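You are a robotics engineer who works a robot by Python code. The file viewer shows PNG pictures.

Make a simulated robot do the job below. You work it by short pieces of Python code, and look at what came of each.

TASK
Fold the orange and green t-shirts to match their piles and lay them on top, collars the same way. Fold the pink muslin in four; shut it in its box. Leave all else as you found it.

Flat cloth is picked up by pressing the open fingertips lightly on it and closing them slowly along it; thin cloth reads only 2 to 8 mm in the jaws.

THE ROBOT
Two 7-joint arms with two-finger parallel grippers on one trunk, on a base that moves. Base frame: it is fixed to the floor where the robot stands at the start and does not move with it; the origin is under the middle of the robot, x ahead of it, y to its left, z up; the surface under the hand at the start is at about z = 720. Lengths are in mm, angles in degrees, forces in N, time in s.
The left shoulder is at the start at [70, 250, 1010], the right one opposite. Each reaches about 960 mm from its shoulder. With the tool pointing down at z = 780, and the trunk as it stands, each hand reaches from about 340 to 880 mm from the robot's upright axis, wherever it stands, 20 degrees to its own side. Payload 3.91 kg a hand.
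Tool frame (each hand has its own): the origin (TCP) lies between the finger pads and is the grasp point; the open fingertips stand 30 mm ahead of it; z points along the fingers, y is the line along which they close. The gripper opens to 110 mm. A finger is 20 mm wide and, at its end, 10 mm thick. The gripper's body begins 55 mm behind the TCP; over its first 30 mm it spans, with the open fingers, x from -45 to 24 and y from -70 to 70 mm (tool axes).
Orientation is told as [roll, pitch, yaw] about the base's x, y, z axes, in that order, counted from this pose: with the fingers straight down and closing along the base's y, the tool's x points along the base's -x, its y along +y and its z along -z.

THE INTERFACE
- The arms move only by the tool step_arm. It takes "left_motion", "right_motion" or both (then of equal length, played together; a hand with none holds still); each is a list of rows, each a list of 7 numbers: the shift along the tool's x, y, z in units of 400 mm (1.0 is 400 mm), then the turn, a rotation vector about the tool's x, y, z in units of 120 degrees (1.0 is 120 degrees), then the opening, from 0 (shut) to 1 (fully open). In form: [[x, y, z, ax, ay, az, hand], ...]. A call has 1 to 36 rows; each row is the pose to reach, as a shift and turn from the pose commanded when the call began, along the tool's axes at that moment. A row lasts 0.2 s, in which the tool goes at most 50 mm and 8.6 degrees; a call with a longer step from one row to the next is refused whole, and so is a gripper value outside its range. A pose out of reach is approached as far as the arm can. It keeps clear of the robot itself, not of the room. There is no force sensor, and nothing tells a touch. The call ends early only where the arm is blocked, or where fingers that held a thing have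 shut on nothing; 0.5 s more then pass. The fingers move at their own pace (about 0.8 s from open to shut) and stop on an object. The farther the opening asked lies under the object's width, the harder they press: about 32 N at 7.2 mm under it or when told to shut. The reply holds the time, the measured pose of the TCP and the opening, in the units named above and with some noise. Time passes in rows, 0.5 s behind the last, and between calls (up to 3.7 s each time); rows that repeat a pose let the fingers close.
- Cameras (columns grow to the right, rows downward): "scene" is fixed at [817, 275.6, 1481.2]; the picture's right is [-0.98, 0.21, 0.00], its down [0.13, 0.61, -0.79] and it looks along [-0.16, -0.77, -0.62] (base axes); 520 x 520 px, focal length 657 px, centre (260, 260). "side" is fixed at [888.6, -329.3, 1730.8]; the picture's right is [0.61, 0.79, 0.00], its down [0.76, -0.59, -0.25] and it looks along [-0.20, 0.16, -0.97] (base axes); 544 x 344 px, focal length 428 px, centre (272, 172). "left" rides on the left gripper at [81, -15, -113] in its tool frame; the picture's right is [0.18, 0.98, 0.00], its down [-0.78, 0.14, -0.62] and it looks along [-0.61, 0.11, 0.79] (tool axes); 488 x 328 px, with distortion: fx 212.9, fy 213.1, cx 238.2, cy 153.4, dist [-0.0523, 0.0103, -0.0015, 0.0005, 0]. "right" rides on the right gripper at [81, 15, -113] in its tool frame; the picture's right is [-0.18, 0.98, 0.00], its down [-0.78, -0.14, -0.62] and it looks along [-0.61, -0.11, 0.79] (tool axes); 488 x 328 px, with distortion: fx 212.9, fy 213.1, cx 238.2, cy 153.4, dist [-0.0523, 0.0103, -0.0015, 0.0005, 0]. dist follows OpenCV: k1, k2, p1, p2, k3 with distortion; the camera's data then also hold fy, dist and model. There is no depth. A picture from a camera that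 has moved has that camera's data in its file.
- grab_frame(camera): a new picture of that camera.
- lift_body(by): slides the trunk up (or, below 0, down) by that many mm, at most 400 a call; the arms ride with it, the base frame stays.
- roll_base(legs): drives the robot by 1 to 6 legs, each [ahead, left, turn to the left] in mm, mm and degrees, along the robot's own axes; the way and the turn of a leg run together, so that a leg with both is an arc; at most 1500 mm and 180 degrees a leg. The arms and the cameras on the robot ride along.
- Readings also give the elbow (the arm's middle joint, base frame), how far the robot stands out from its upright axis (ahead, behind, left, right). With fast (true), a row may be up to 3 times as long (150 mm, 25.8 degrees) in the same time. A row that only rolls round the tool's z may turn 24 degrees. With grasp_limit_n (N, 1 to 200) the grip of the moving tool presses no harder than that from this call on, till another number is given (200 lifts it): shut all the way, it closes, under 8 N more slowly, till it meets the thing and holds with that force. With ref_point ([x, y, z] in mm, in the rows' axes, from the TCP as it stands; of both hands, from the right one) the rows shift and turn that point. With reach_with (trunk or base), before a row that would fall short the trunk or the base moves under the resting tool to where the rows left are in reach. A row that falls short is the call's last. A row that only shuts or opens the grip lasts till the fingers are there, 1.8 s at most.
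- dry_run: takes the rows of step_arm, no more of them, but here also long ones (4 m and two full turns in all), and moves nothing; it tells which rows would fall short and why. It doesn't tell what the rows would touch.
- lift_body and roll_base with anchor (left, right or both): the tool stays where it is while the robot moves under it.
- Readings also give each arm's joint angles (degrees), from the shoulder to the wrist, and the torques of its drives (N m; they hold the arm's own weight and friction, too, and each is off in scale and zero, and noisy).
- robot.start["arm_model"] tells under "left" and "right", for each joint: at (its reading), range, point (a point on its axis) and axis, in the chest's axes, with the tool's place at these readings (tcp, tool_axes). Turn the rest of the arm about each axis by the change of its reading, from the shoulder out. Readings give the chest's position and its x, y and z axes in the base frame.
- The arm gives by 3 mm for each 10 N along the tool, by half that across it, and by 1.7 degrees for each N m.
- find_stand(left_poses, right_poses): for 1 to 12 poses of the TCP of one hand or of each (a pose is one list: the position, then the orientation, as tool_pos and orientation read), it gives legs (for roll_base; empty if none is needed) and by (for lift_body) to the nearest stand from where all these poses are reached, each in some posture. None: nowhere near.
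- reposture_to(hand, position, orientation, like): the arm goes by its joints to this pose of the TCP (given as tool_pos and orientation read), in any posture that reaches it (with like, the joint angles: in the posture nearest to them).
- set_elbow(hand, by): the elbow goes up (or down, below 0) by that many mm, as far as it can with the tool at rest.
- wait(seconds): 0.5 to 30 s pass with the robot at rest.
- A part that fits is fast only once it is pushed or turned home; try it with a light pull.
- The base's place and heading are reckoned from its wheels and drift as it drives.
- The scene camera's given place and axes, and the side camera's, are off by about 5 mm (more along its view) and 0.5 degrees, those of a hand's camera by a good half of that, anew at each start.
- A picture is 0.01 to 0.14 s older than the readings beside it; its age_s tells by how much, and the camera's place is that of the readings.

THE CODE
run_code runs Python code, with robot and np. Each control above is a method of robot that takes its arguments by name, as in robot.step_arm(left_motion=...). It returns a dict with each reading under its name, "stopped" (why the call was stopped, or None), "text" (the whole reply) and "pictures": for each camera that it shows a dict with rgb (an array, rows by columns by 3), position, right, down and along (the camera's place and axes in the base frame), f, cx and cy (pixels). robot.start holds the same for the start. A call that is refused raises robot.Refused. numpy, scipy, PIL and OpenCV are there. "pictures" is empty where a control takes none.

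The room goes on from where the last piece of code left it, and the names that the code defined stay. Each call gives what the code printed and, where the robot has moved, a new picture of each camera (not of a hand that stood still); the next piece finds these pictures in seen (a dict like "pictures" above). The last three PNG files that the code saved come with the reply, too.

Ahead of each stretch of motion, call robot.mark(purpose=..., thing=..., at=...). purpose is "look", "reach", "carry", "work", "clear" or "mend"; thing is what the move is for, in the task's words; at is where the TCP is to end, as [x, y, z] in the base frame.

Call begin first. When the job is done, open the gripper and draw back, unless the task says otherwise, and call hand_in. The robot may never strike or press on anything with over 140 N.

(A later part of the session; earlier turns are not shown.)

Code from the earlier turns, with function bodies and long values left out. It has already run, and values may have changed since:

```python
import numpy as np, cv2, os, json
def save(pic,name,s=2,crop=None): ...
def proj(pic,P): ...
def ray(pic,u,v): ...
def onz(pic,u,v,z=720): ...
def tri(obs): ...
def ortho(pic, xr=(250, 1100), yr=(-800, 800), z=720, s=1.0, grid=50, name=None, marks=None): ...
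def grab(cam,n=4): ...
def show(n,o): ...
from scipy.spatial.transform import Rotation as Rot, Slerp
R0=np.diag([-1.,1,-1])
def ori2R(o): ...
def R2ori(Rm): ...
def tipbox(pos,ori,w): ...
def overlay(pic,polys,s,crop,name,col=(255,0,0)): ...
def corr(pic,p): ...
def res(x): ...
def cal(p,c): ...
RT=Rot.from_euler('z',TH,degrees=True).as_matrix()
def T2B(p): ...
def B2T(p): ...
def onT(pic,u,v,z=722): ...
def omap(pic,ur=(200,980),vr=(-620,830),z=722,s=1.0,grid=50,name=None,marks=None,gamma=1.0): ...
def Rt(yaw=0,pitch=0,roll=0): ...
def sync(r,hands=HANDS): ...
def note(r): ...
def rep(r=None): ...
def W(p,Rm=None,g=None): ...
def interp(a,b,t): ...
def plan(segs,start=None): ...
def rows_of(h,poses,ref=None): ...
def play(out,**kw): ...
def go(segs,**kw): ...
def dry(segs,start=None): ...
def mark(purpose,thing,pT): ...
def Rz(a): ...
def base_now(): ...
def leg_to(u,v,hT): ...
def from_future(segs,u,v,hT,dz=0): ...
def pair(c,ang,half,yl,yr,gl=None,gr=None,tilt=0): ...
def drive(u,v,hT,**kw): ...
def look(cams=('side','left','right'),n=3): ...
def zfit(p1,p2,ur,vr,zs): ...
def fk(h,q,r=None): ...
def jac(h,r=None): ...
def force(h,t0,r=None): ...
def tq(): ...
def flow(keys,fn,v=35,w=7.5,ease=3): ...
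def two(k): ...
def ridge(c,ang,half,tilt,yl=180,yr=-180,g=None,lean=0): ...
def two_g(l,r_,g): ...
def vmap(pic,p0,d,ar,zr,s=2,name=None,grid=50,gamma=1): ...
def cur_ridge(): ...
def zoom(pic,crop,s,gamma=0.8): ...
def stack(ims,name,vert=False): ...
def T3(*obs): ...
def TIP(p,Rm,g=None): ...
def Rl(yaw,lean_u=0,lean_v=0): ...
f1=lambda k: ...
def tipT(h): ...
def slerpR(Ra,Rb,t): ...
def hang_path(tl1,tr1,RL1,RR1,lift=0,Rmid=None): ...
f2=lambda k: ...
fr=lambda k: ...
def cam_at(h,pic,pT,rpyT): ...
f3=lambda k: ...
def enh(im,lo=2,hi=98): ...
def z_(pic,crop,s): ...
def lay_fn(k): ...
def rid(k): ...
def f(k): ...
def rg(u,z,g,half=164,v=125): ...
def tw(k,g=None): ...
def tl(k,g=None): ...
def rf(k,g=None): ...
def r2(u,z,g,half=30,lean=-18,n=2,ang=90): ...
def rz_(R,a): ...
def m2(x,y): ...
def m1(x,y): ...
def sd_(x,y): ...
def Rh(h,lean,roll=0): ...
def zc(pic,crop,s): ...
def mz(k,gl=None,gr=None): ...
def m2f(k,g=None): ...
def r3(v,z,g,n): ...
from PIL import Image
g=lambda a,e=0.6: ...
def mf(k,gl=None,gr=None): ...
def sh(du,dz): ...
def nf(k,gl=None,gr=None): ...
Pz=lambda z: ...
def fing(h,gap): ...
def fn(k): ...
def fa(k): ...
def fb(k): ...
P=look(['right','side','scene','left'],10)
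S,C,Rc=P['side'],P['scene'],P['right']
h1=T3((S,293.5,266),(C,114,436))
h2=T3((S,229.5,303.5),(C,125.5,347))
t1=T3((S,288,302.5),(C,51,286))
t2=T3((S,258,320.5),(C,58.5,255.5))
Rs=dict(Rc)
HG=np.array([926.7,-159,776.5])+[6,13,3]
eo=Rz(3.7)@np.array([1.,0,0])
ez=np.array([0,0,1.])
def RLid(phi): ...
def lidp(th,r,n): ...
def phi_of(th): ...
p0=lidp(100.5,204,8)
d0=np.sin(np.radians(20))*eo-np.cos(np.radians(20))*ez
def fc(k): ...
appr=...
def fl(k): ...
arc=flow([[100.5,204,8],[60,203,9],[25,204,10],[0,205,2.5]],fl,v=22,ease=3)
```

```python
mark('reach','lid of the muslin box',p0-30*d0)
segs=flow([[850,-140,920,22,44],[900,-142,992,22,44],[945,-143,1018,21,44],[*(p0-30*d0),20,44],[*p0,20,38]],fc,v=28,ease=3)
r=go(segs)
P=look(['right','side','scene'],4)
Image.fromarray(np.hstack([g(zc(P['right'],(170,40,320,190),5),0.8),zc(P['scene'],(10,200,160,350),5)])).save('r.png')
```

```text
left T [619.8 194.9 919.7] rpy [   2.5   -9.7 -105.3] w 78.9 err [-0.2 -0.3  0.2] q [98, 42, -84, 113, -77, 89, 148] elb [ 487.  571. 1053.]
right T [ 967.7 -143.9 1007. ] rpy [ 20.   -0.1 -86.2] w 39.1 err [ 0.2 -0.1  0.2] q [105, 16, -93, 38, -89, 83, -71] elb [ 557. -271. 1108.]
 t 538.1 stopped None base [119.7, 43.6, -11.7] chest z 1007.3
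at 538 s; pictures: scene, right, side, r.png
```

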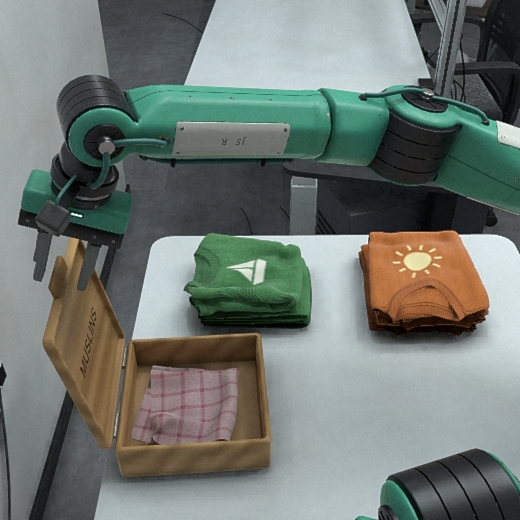

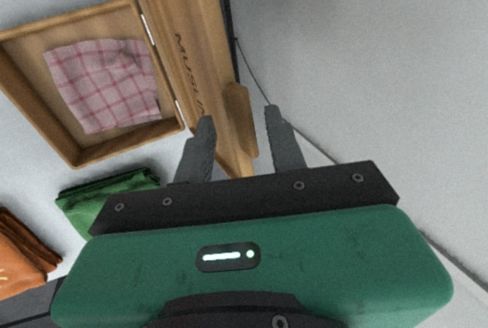

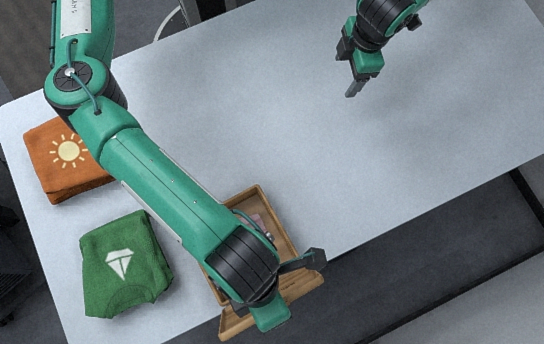

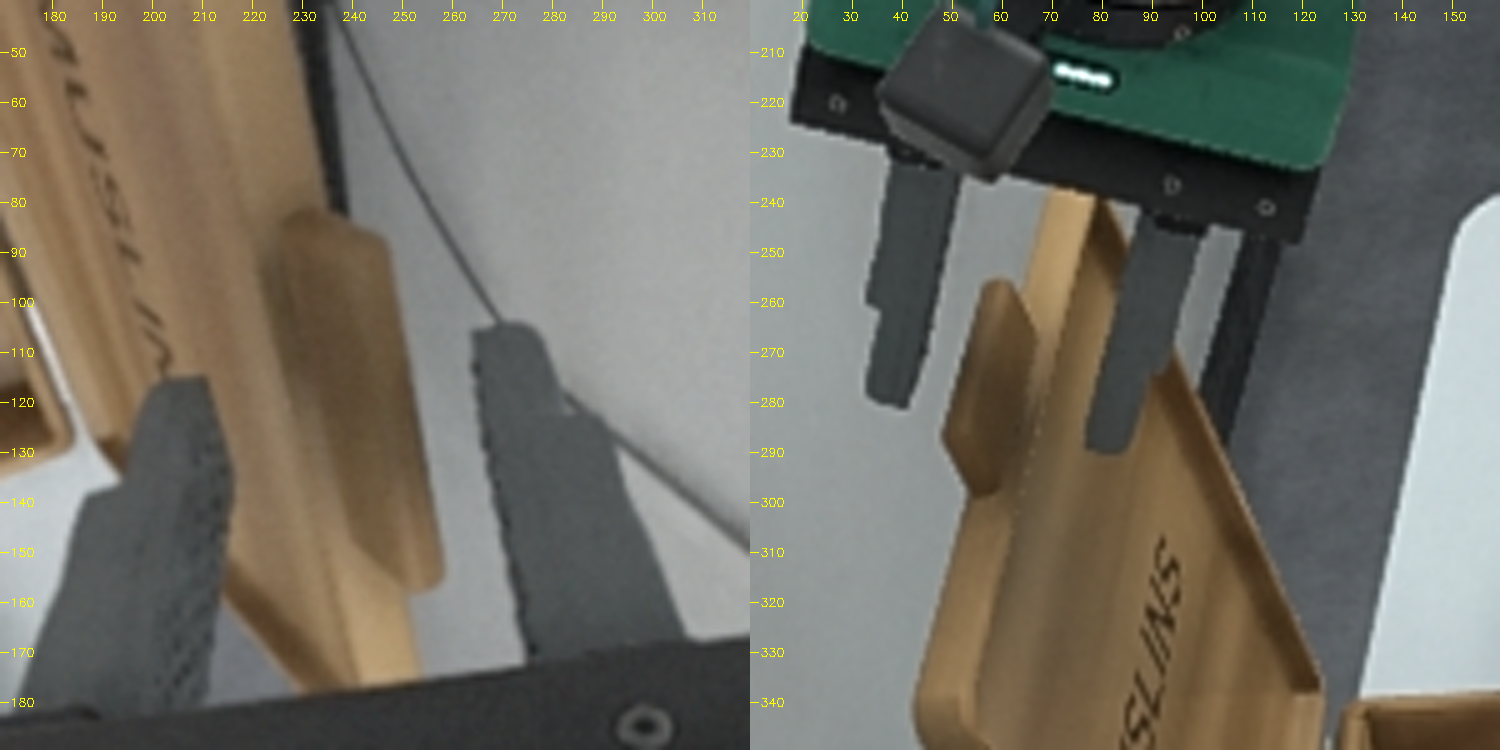

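```python
mark('work','lid of the muslin box',lidp(22,204,10)-30*RT.T@RLid(phi_of(22))[:,2])
segs=[fl([100.5,202.5,8])|{'n':1}]+flow([[100.5,202.5,8],[60,202,9],[22,204,10]],fl,v=20,ease=3)
r=dry(segs)
if 'every row' in r['text']:
    r=go(segs)
    P=look(['right','side','scene'],4)
    Image.fromarray(np.hstack([g(zc(P['right'],(170,40,320,190),5),0.8),zc(P['scene'],(190,290,340,440),5)])).save('r.png')
```

```text
19 rows: every row is in reach
left T [619.6 194.3 919.8] rpy [   2.5   -9.6 -105.3] w 78.9 err [-0.4 -0.9  0.3] q [98, 42, -84, 113, -77, 89, 148] elb [ 487.  570. 1053.]
right T [ 725.1 -159.1  886.1] rpy [ 47.2   0.  -86.5] w 28.3 err [-0.5  0.3  0.6] q [101, 56, -101, 123, -132, 67, -14] elb [ 420. -500. 1050.]
 t 542.8 stopped None base [119.7, 43.6, -11.7] chest z 1007.8
at 543 s; pictures: scene, right, side, r.png
```

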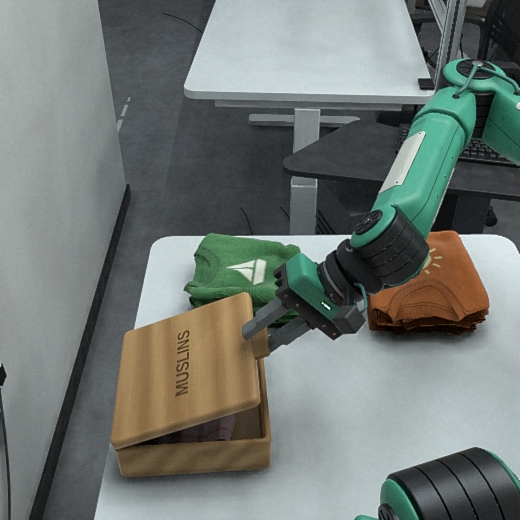

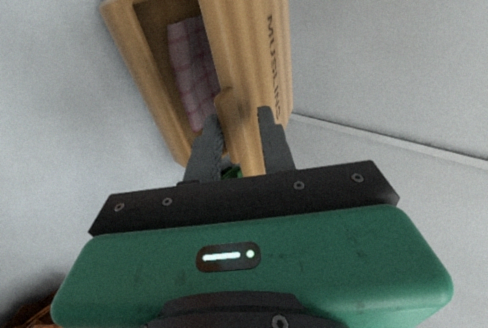

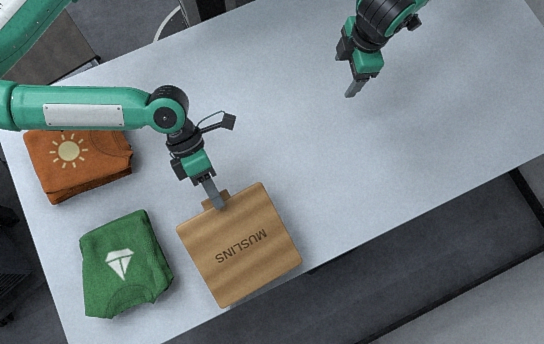

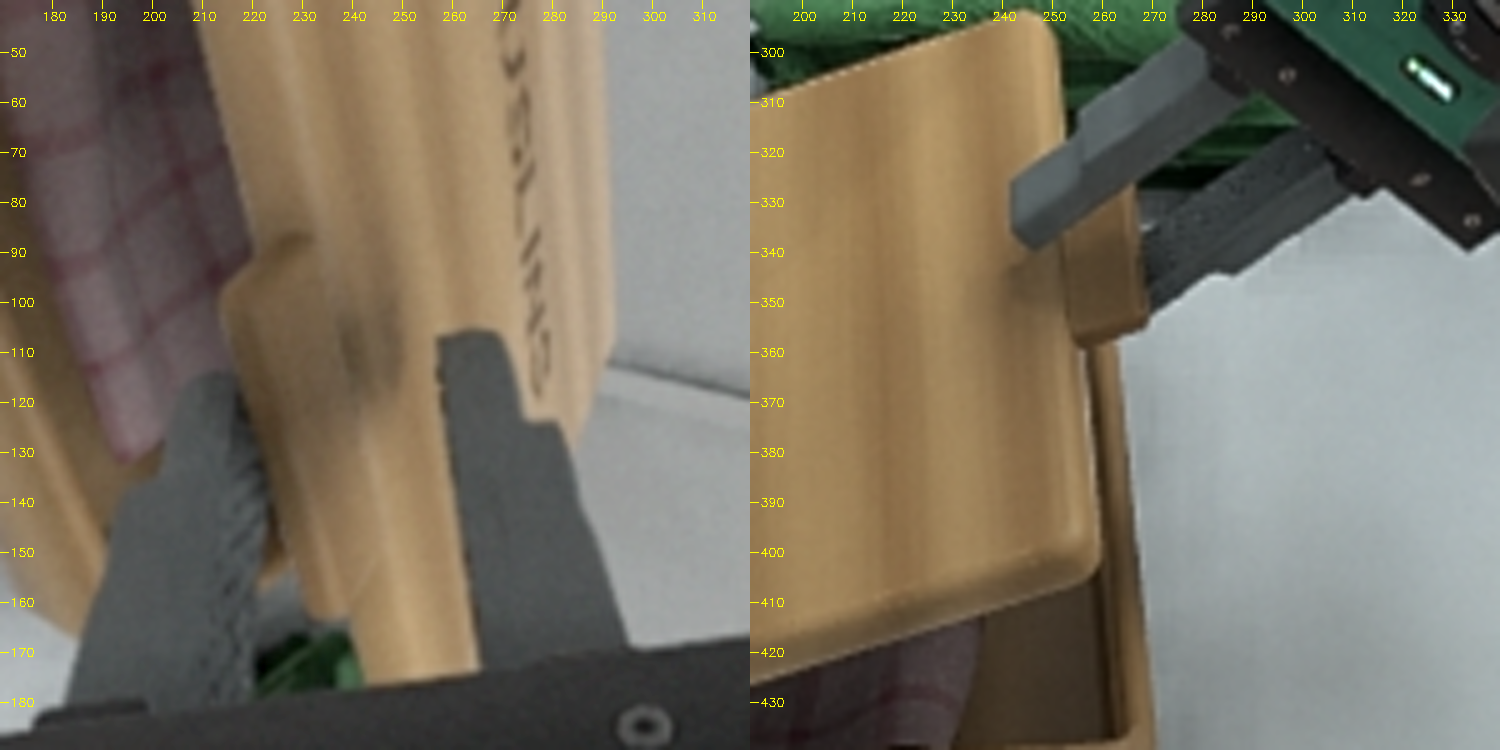

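```python
pe=lidp(0,203,5)
down=flow([[22,204,10],[8,202.5,10.5],[0,203,5]],fl,v=14,ease=3)
bk=-np.cos(np.radians(25))*eo+np.sin(np.radians(25))*ez
out=flow([[*pe,55,28],[*(pe+35*bk),55,28],[650,-160,845,48,55],[600,-150,910,32,80]],fc,v=30,w=6,ease=3)
r=dry(down+out)
if 'every row' in r['text']:
    mark('work','lid of the muslin box',pe-30*RT.T@RLid(55)[:,2])
    r=go(down)
    if not r['stopped']:
        mark('clear','lid of the muslin box',[584,-151,935])
        r=go(out)
    P=look(['right','side','scene'],6)
    Image.fromarray(g(np.array(Image.fromarray(P['right']['rgb']).resize((976,656),Image.LANCZOS)),0.8)).save('r.png')
    Image.fromarray(zc(P['scene'],(90,210,520,500),3)).save('s.png')
    Image.fromarray(omap(P['side'],(300,980),(-620,0),z=785,s=1.5)).save('m.png')
```

```text
20 rows: every row is in reach
left T [619.6 194.3 919.9] rpy [   2.5   -9.6 -105.3] w 78.9 err [-0.4 -0.9  0.4] q [98, 42, -84, 113, -77, 89, 148] elb [ 487.  570. 1053.]
right T [ 706.3 -160.6  802.2] rpy [ 55.2   0.1 -86.4] w 28.5 err [0.7 0.1 0.5] q [89, 57, -106, 127, -158, 65, -1] elb [ 415. -506. 1000.]
 t 545.1 stopped None base [119.7, 43.6, -11.7] chest z 1007.9
left T [619.7 194.3 919.8] rpy [   2.5   -9.6 -105.3] w 78.9 err [-0.3 -0.9  0.3] q [98, 42, -84, 113, -77, 89, 148] elb [ 487.  570. 1053.]
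right T [ 584.7 -151.2  934.6] rpy [ 32.    0.2 -86.1] w 78.2 err [ 0.6 -0.2 -0.8] q [110, 60, -94, 138, -105, 83, -14] elb [ 387. -517. 1081.]
 t 548.0 stopped None base [119.7, 43.6, -11.7] chest z 1008.8
at 548 s; pictures: scene, right, side, r.png, s.png, m.png
```

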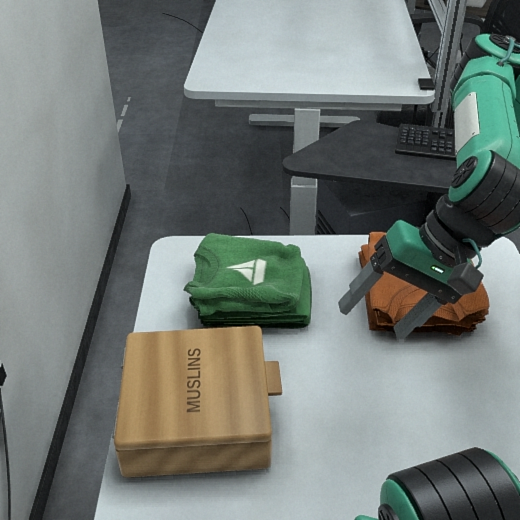

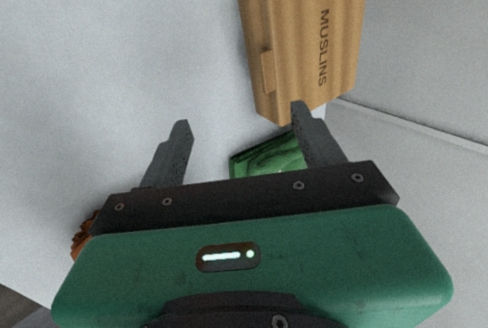

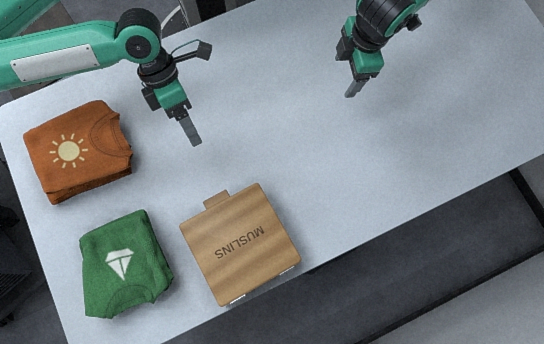

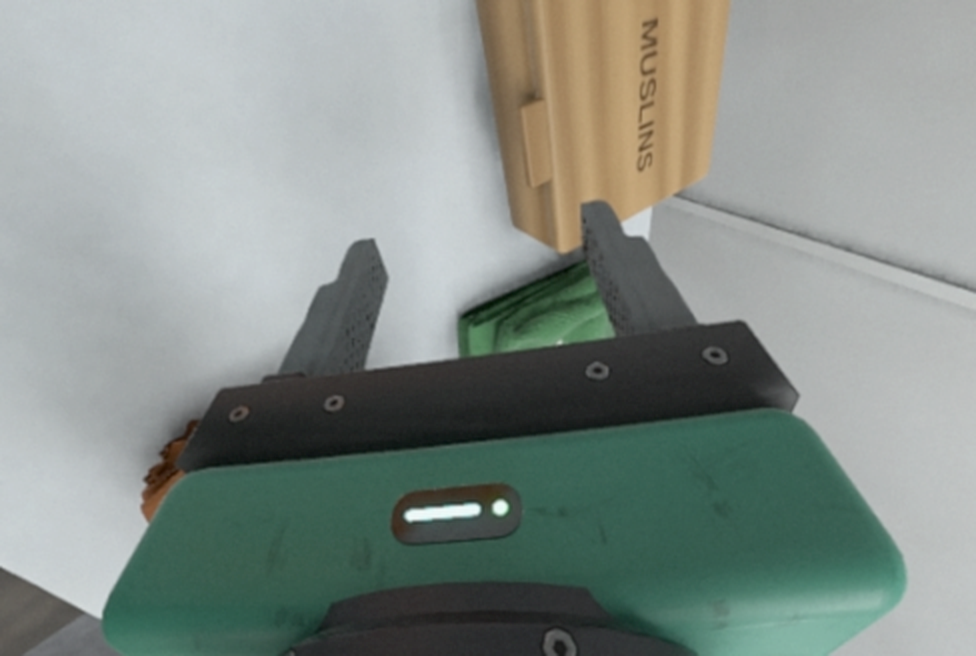

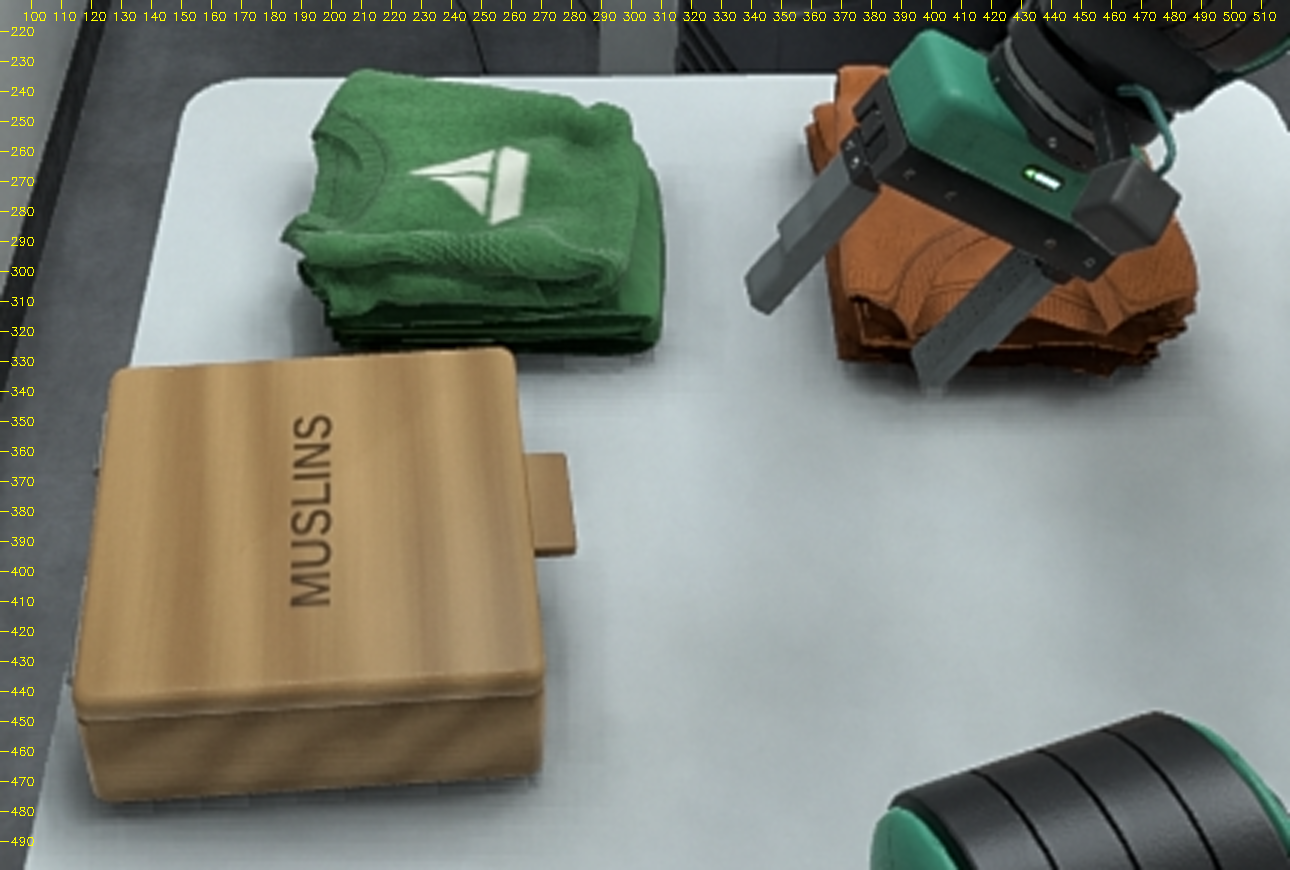

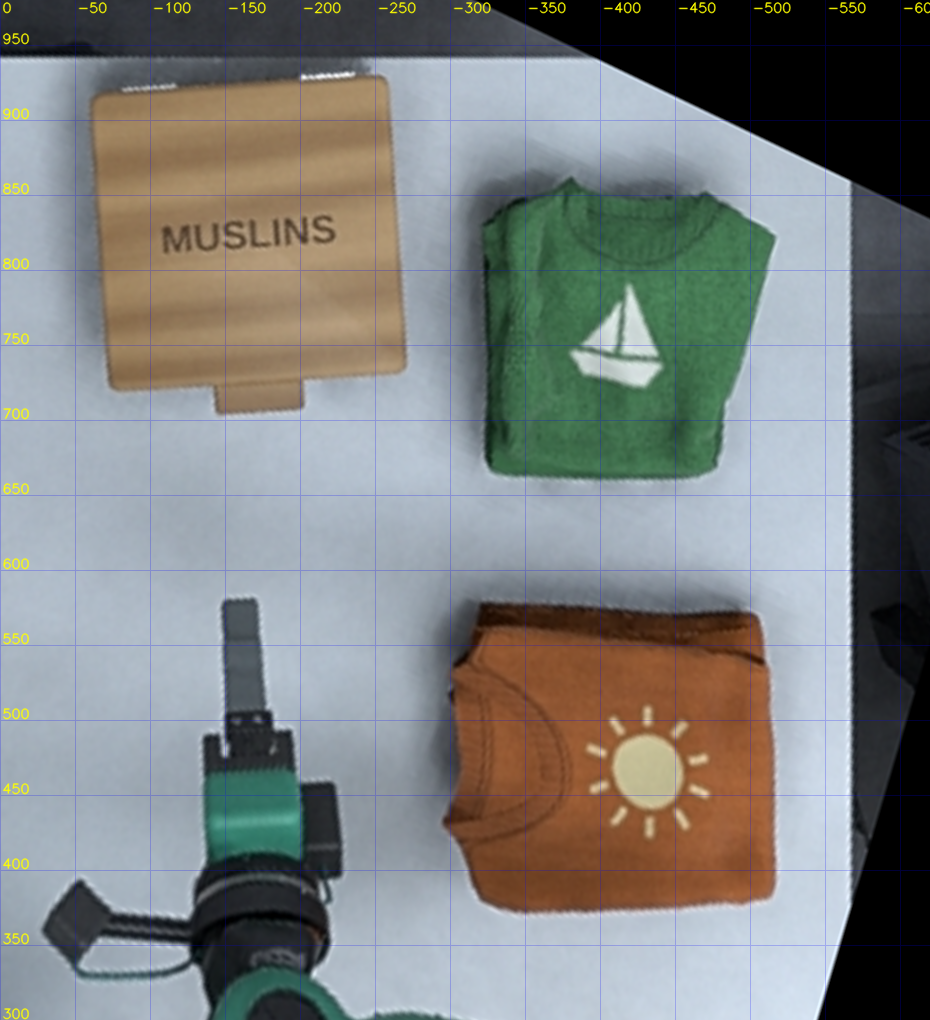

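```python
S0=robot.start['pictures']
a=omap(cal(S0['side'],'side'),(230,980),(-620,830),z=765,s=0.8); b=omap(P['side'],(230,980),(-620,830),z=765,s=0.8)
Image.fromarray(np.vstack([a,b])).save('m.png')
Image.fromarray(np.hstack([cv2.resize(np.asarray(S0['scene']['rgb']),(700,700)),cv2.resize(P['scene']['rgb'],(700,700))])).save('s.png')
```

```text
at 548 s; pictures: m.png, s.png
```

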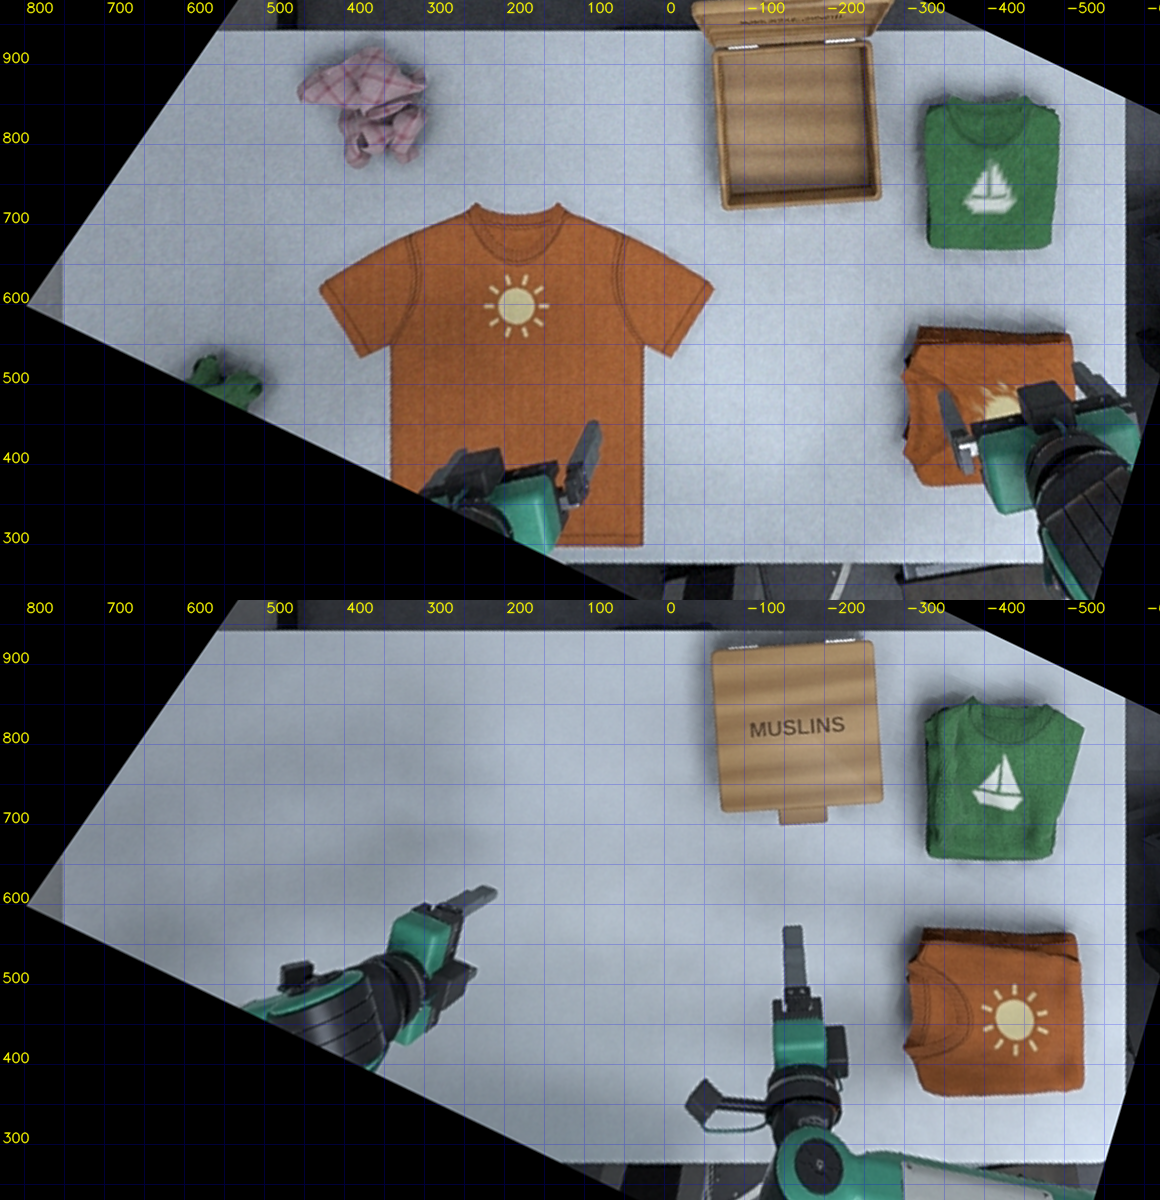

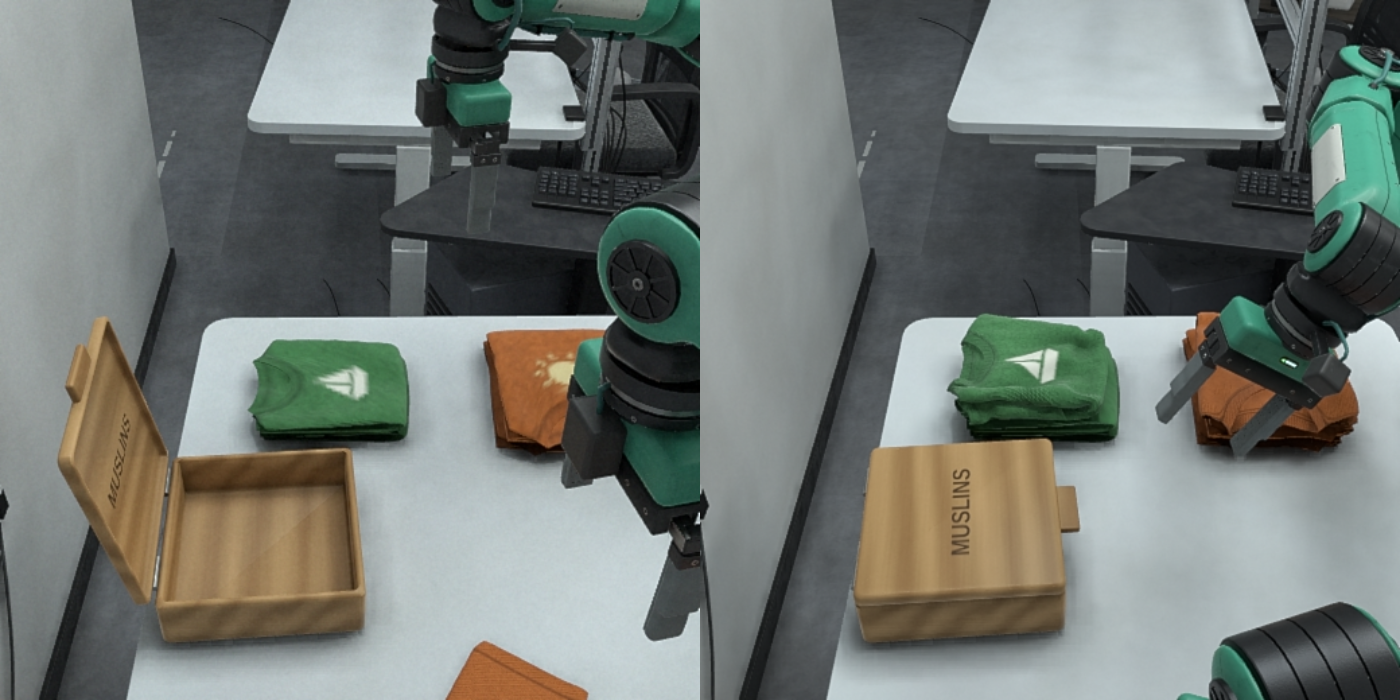

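Request:
hand_in()

```text
Handed in.
```

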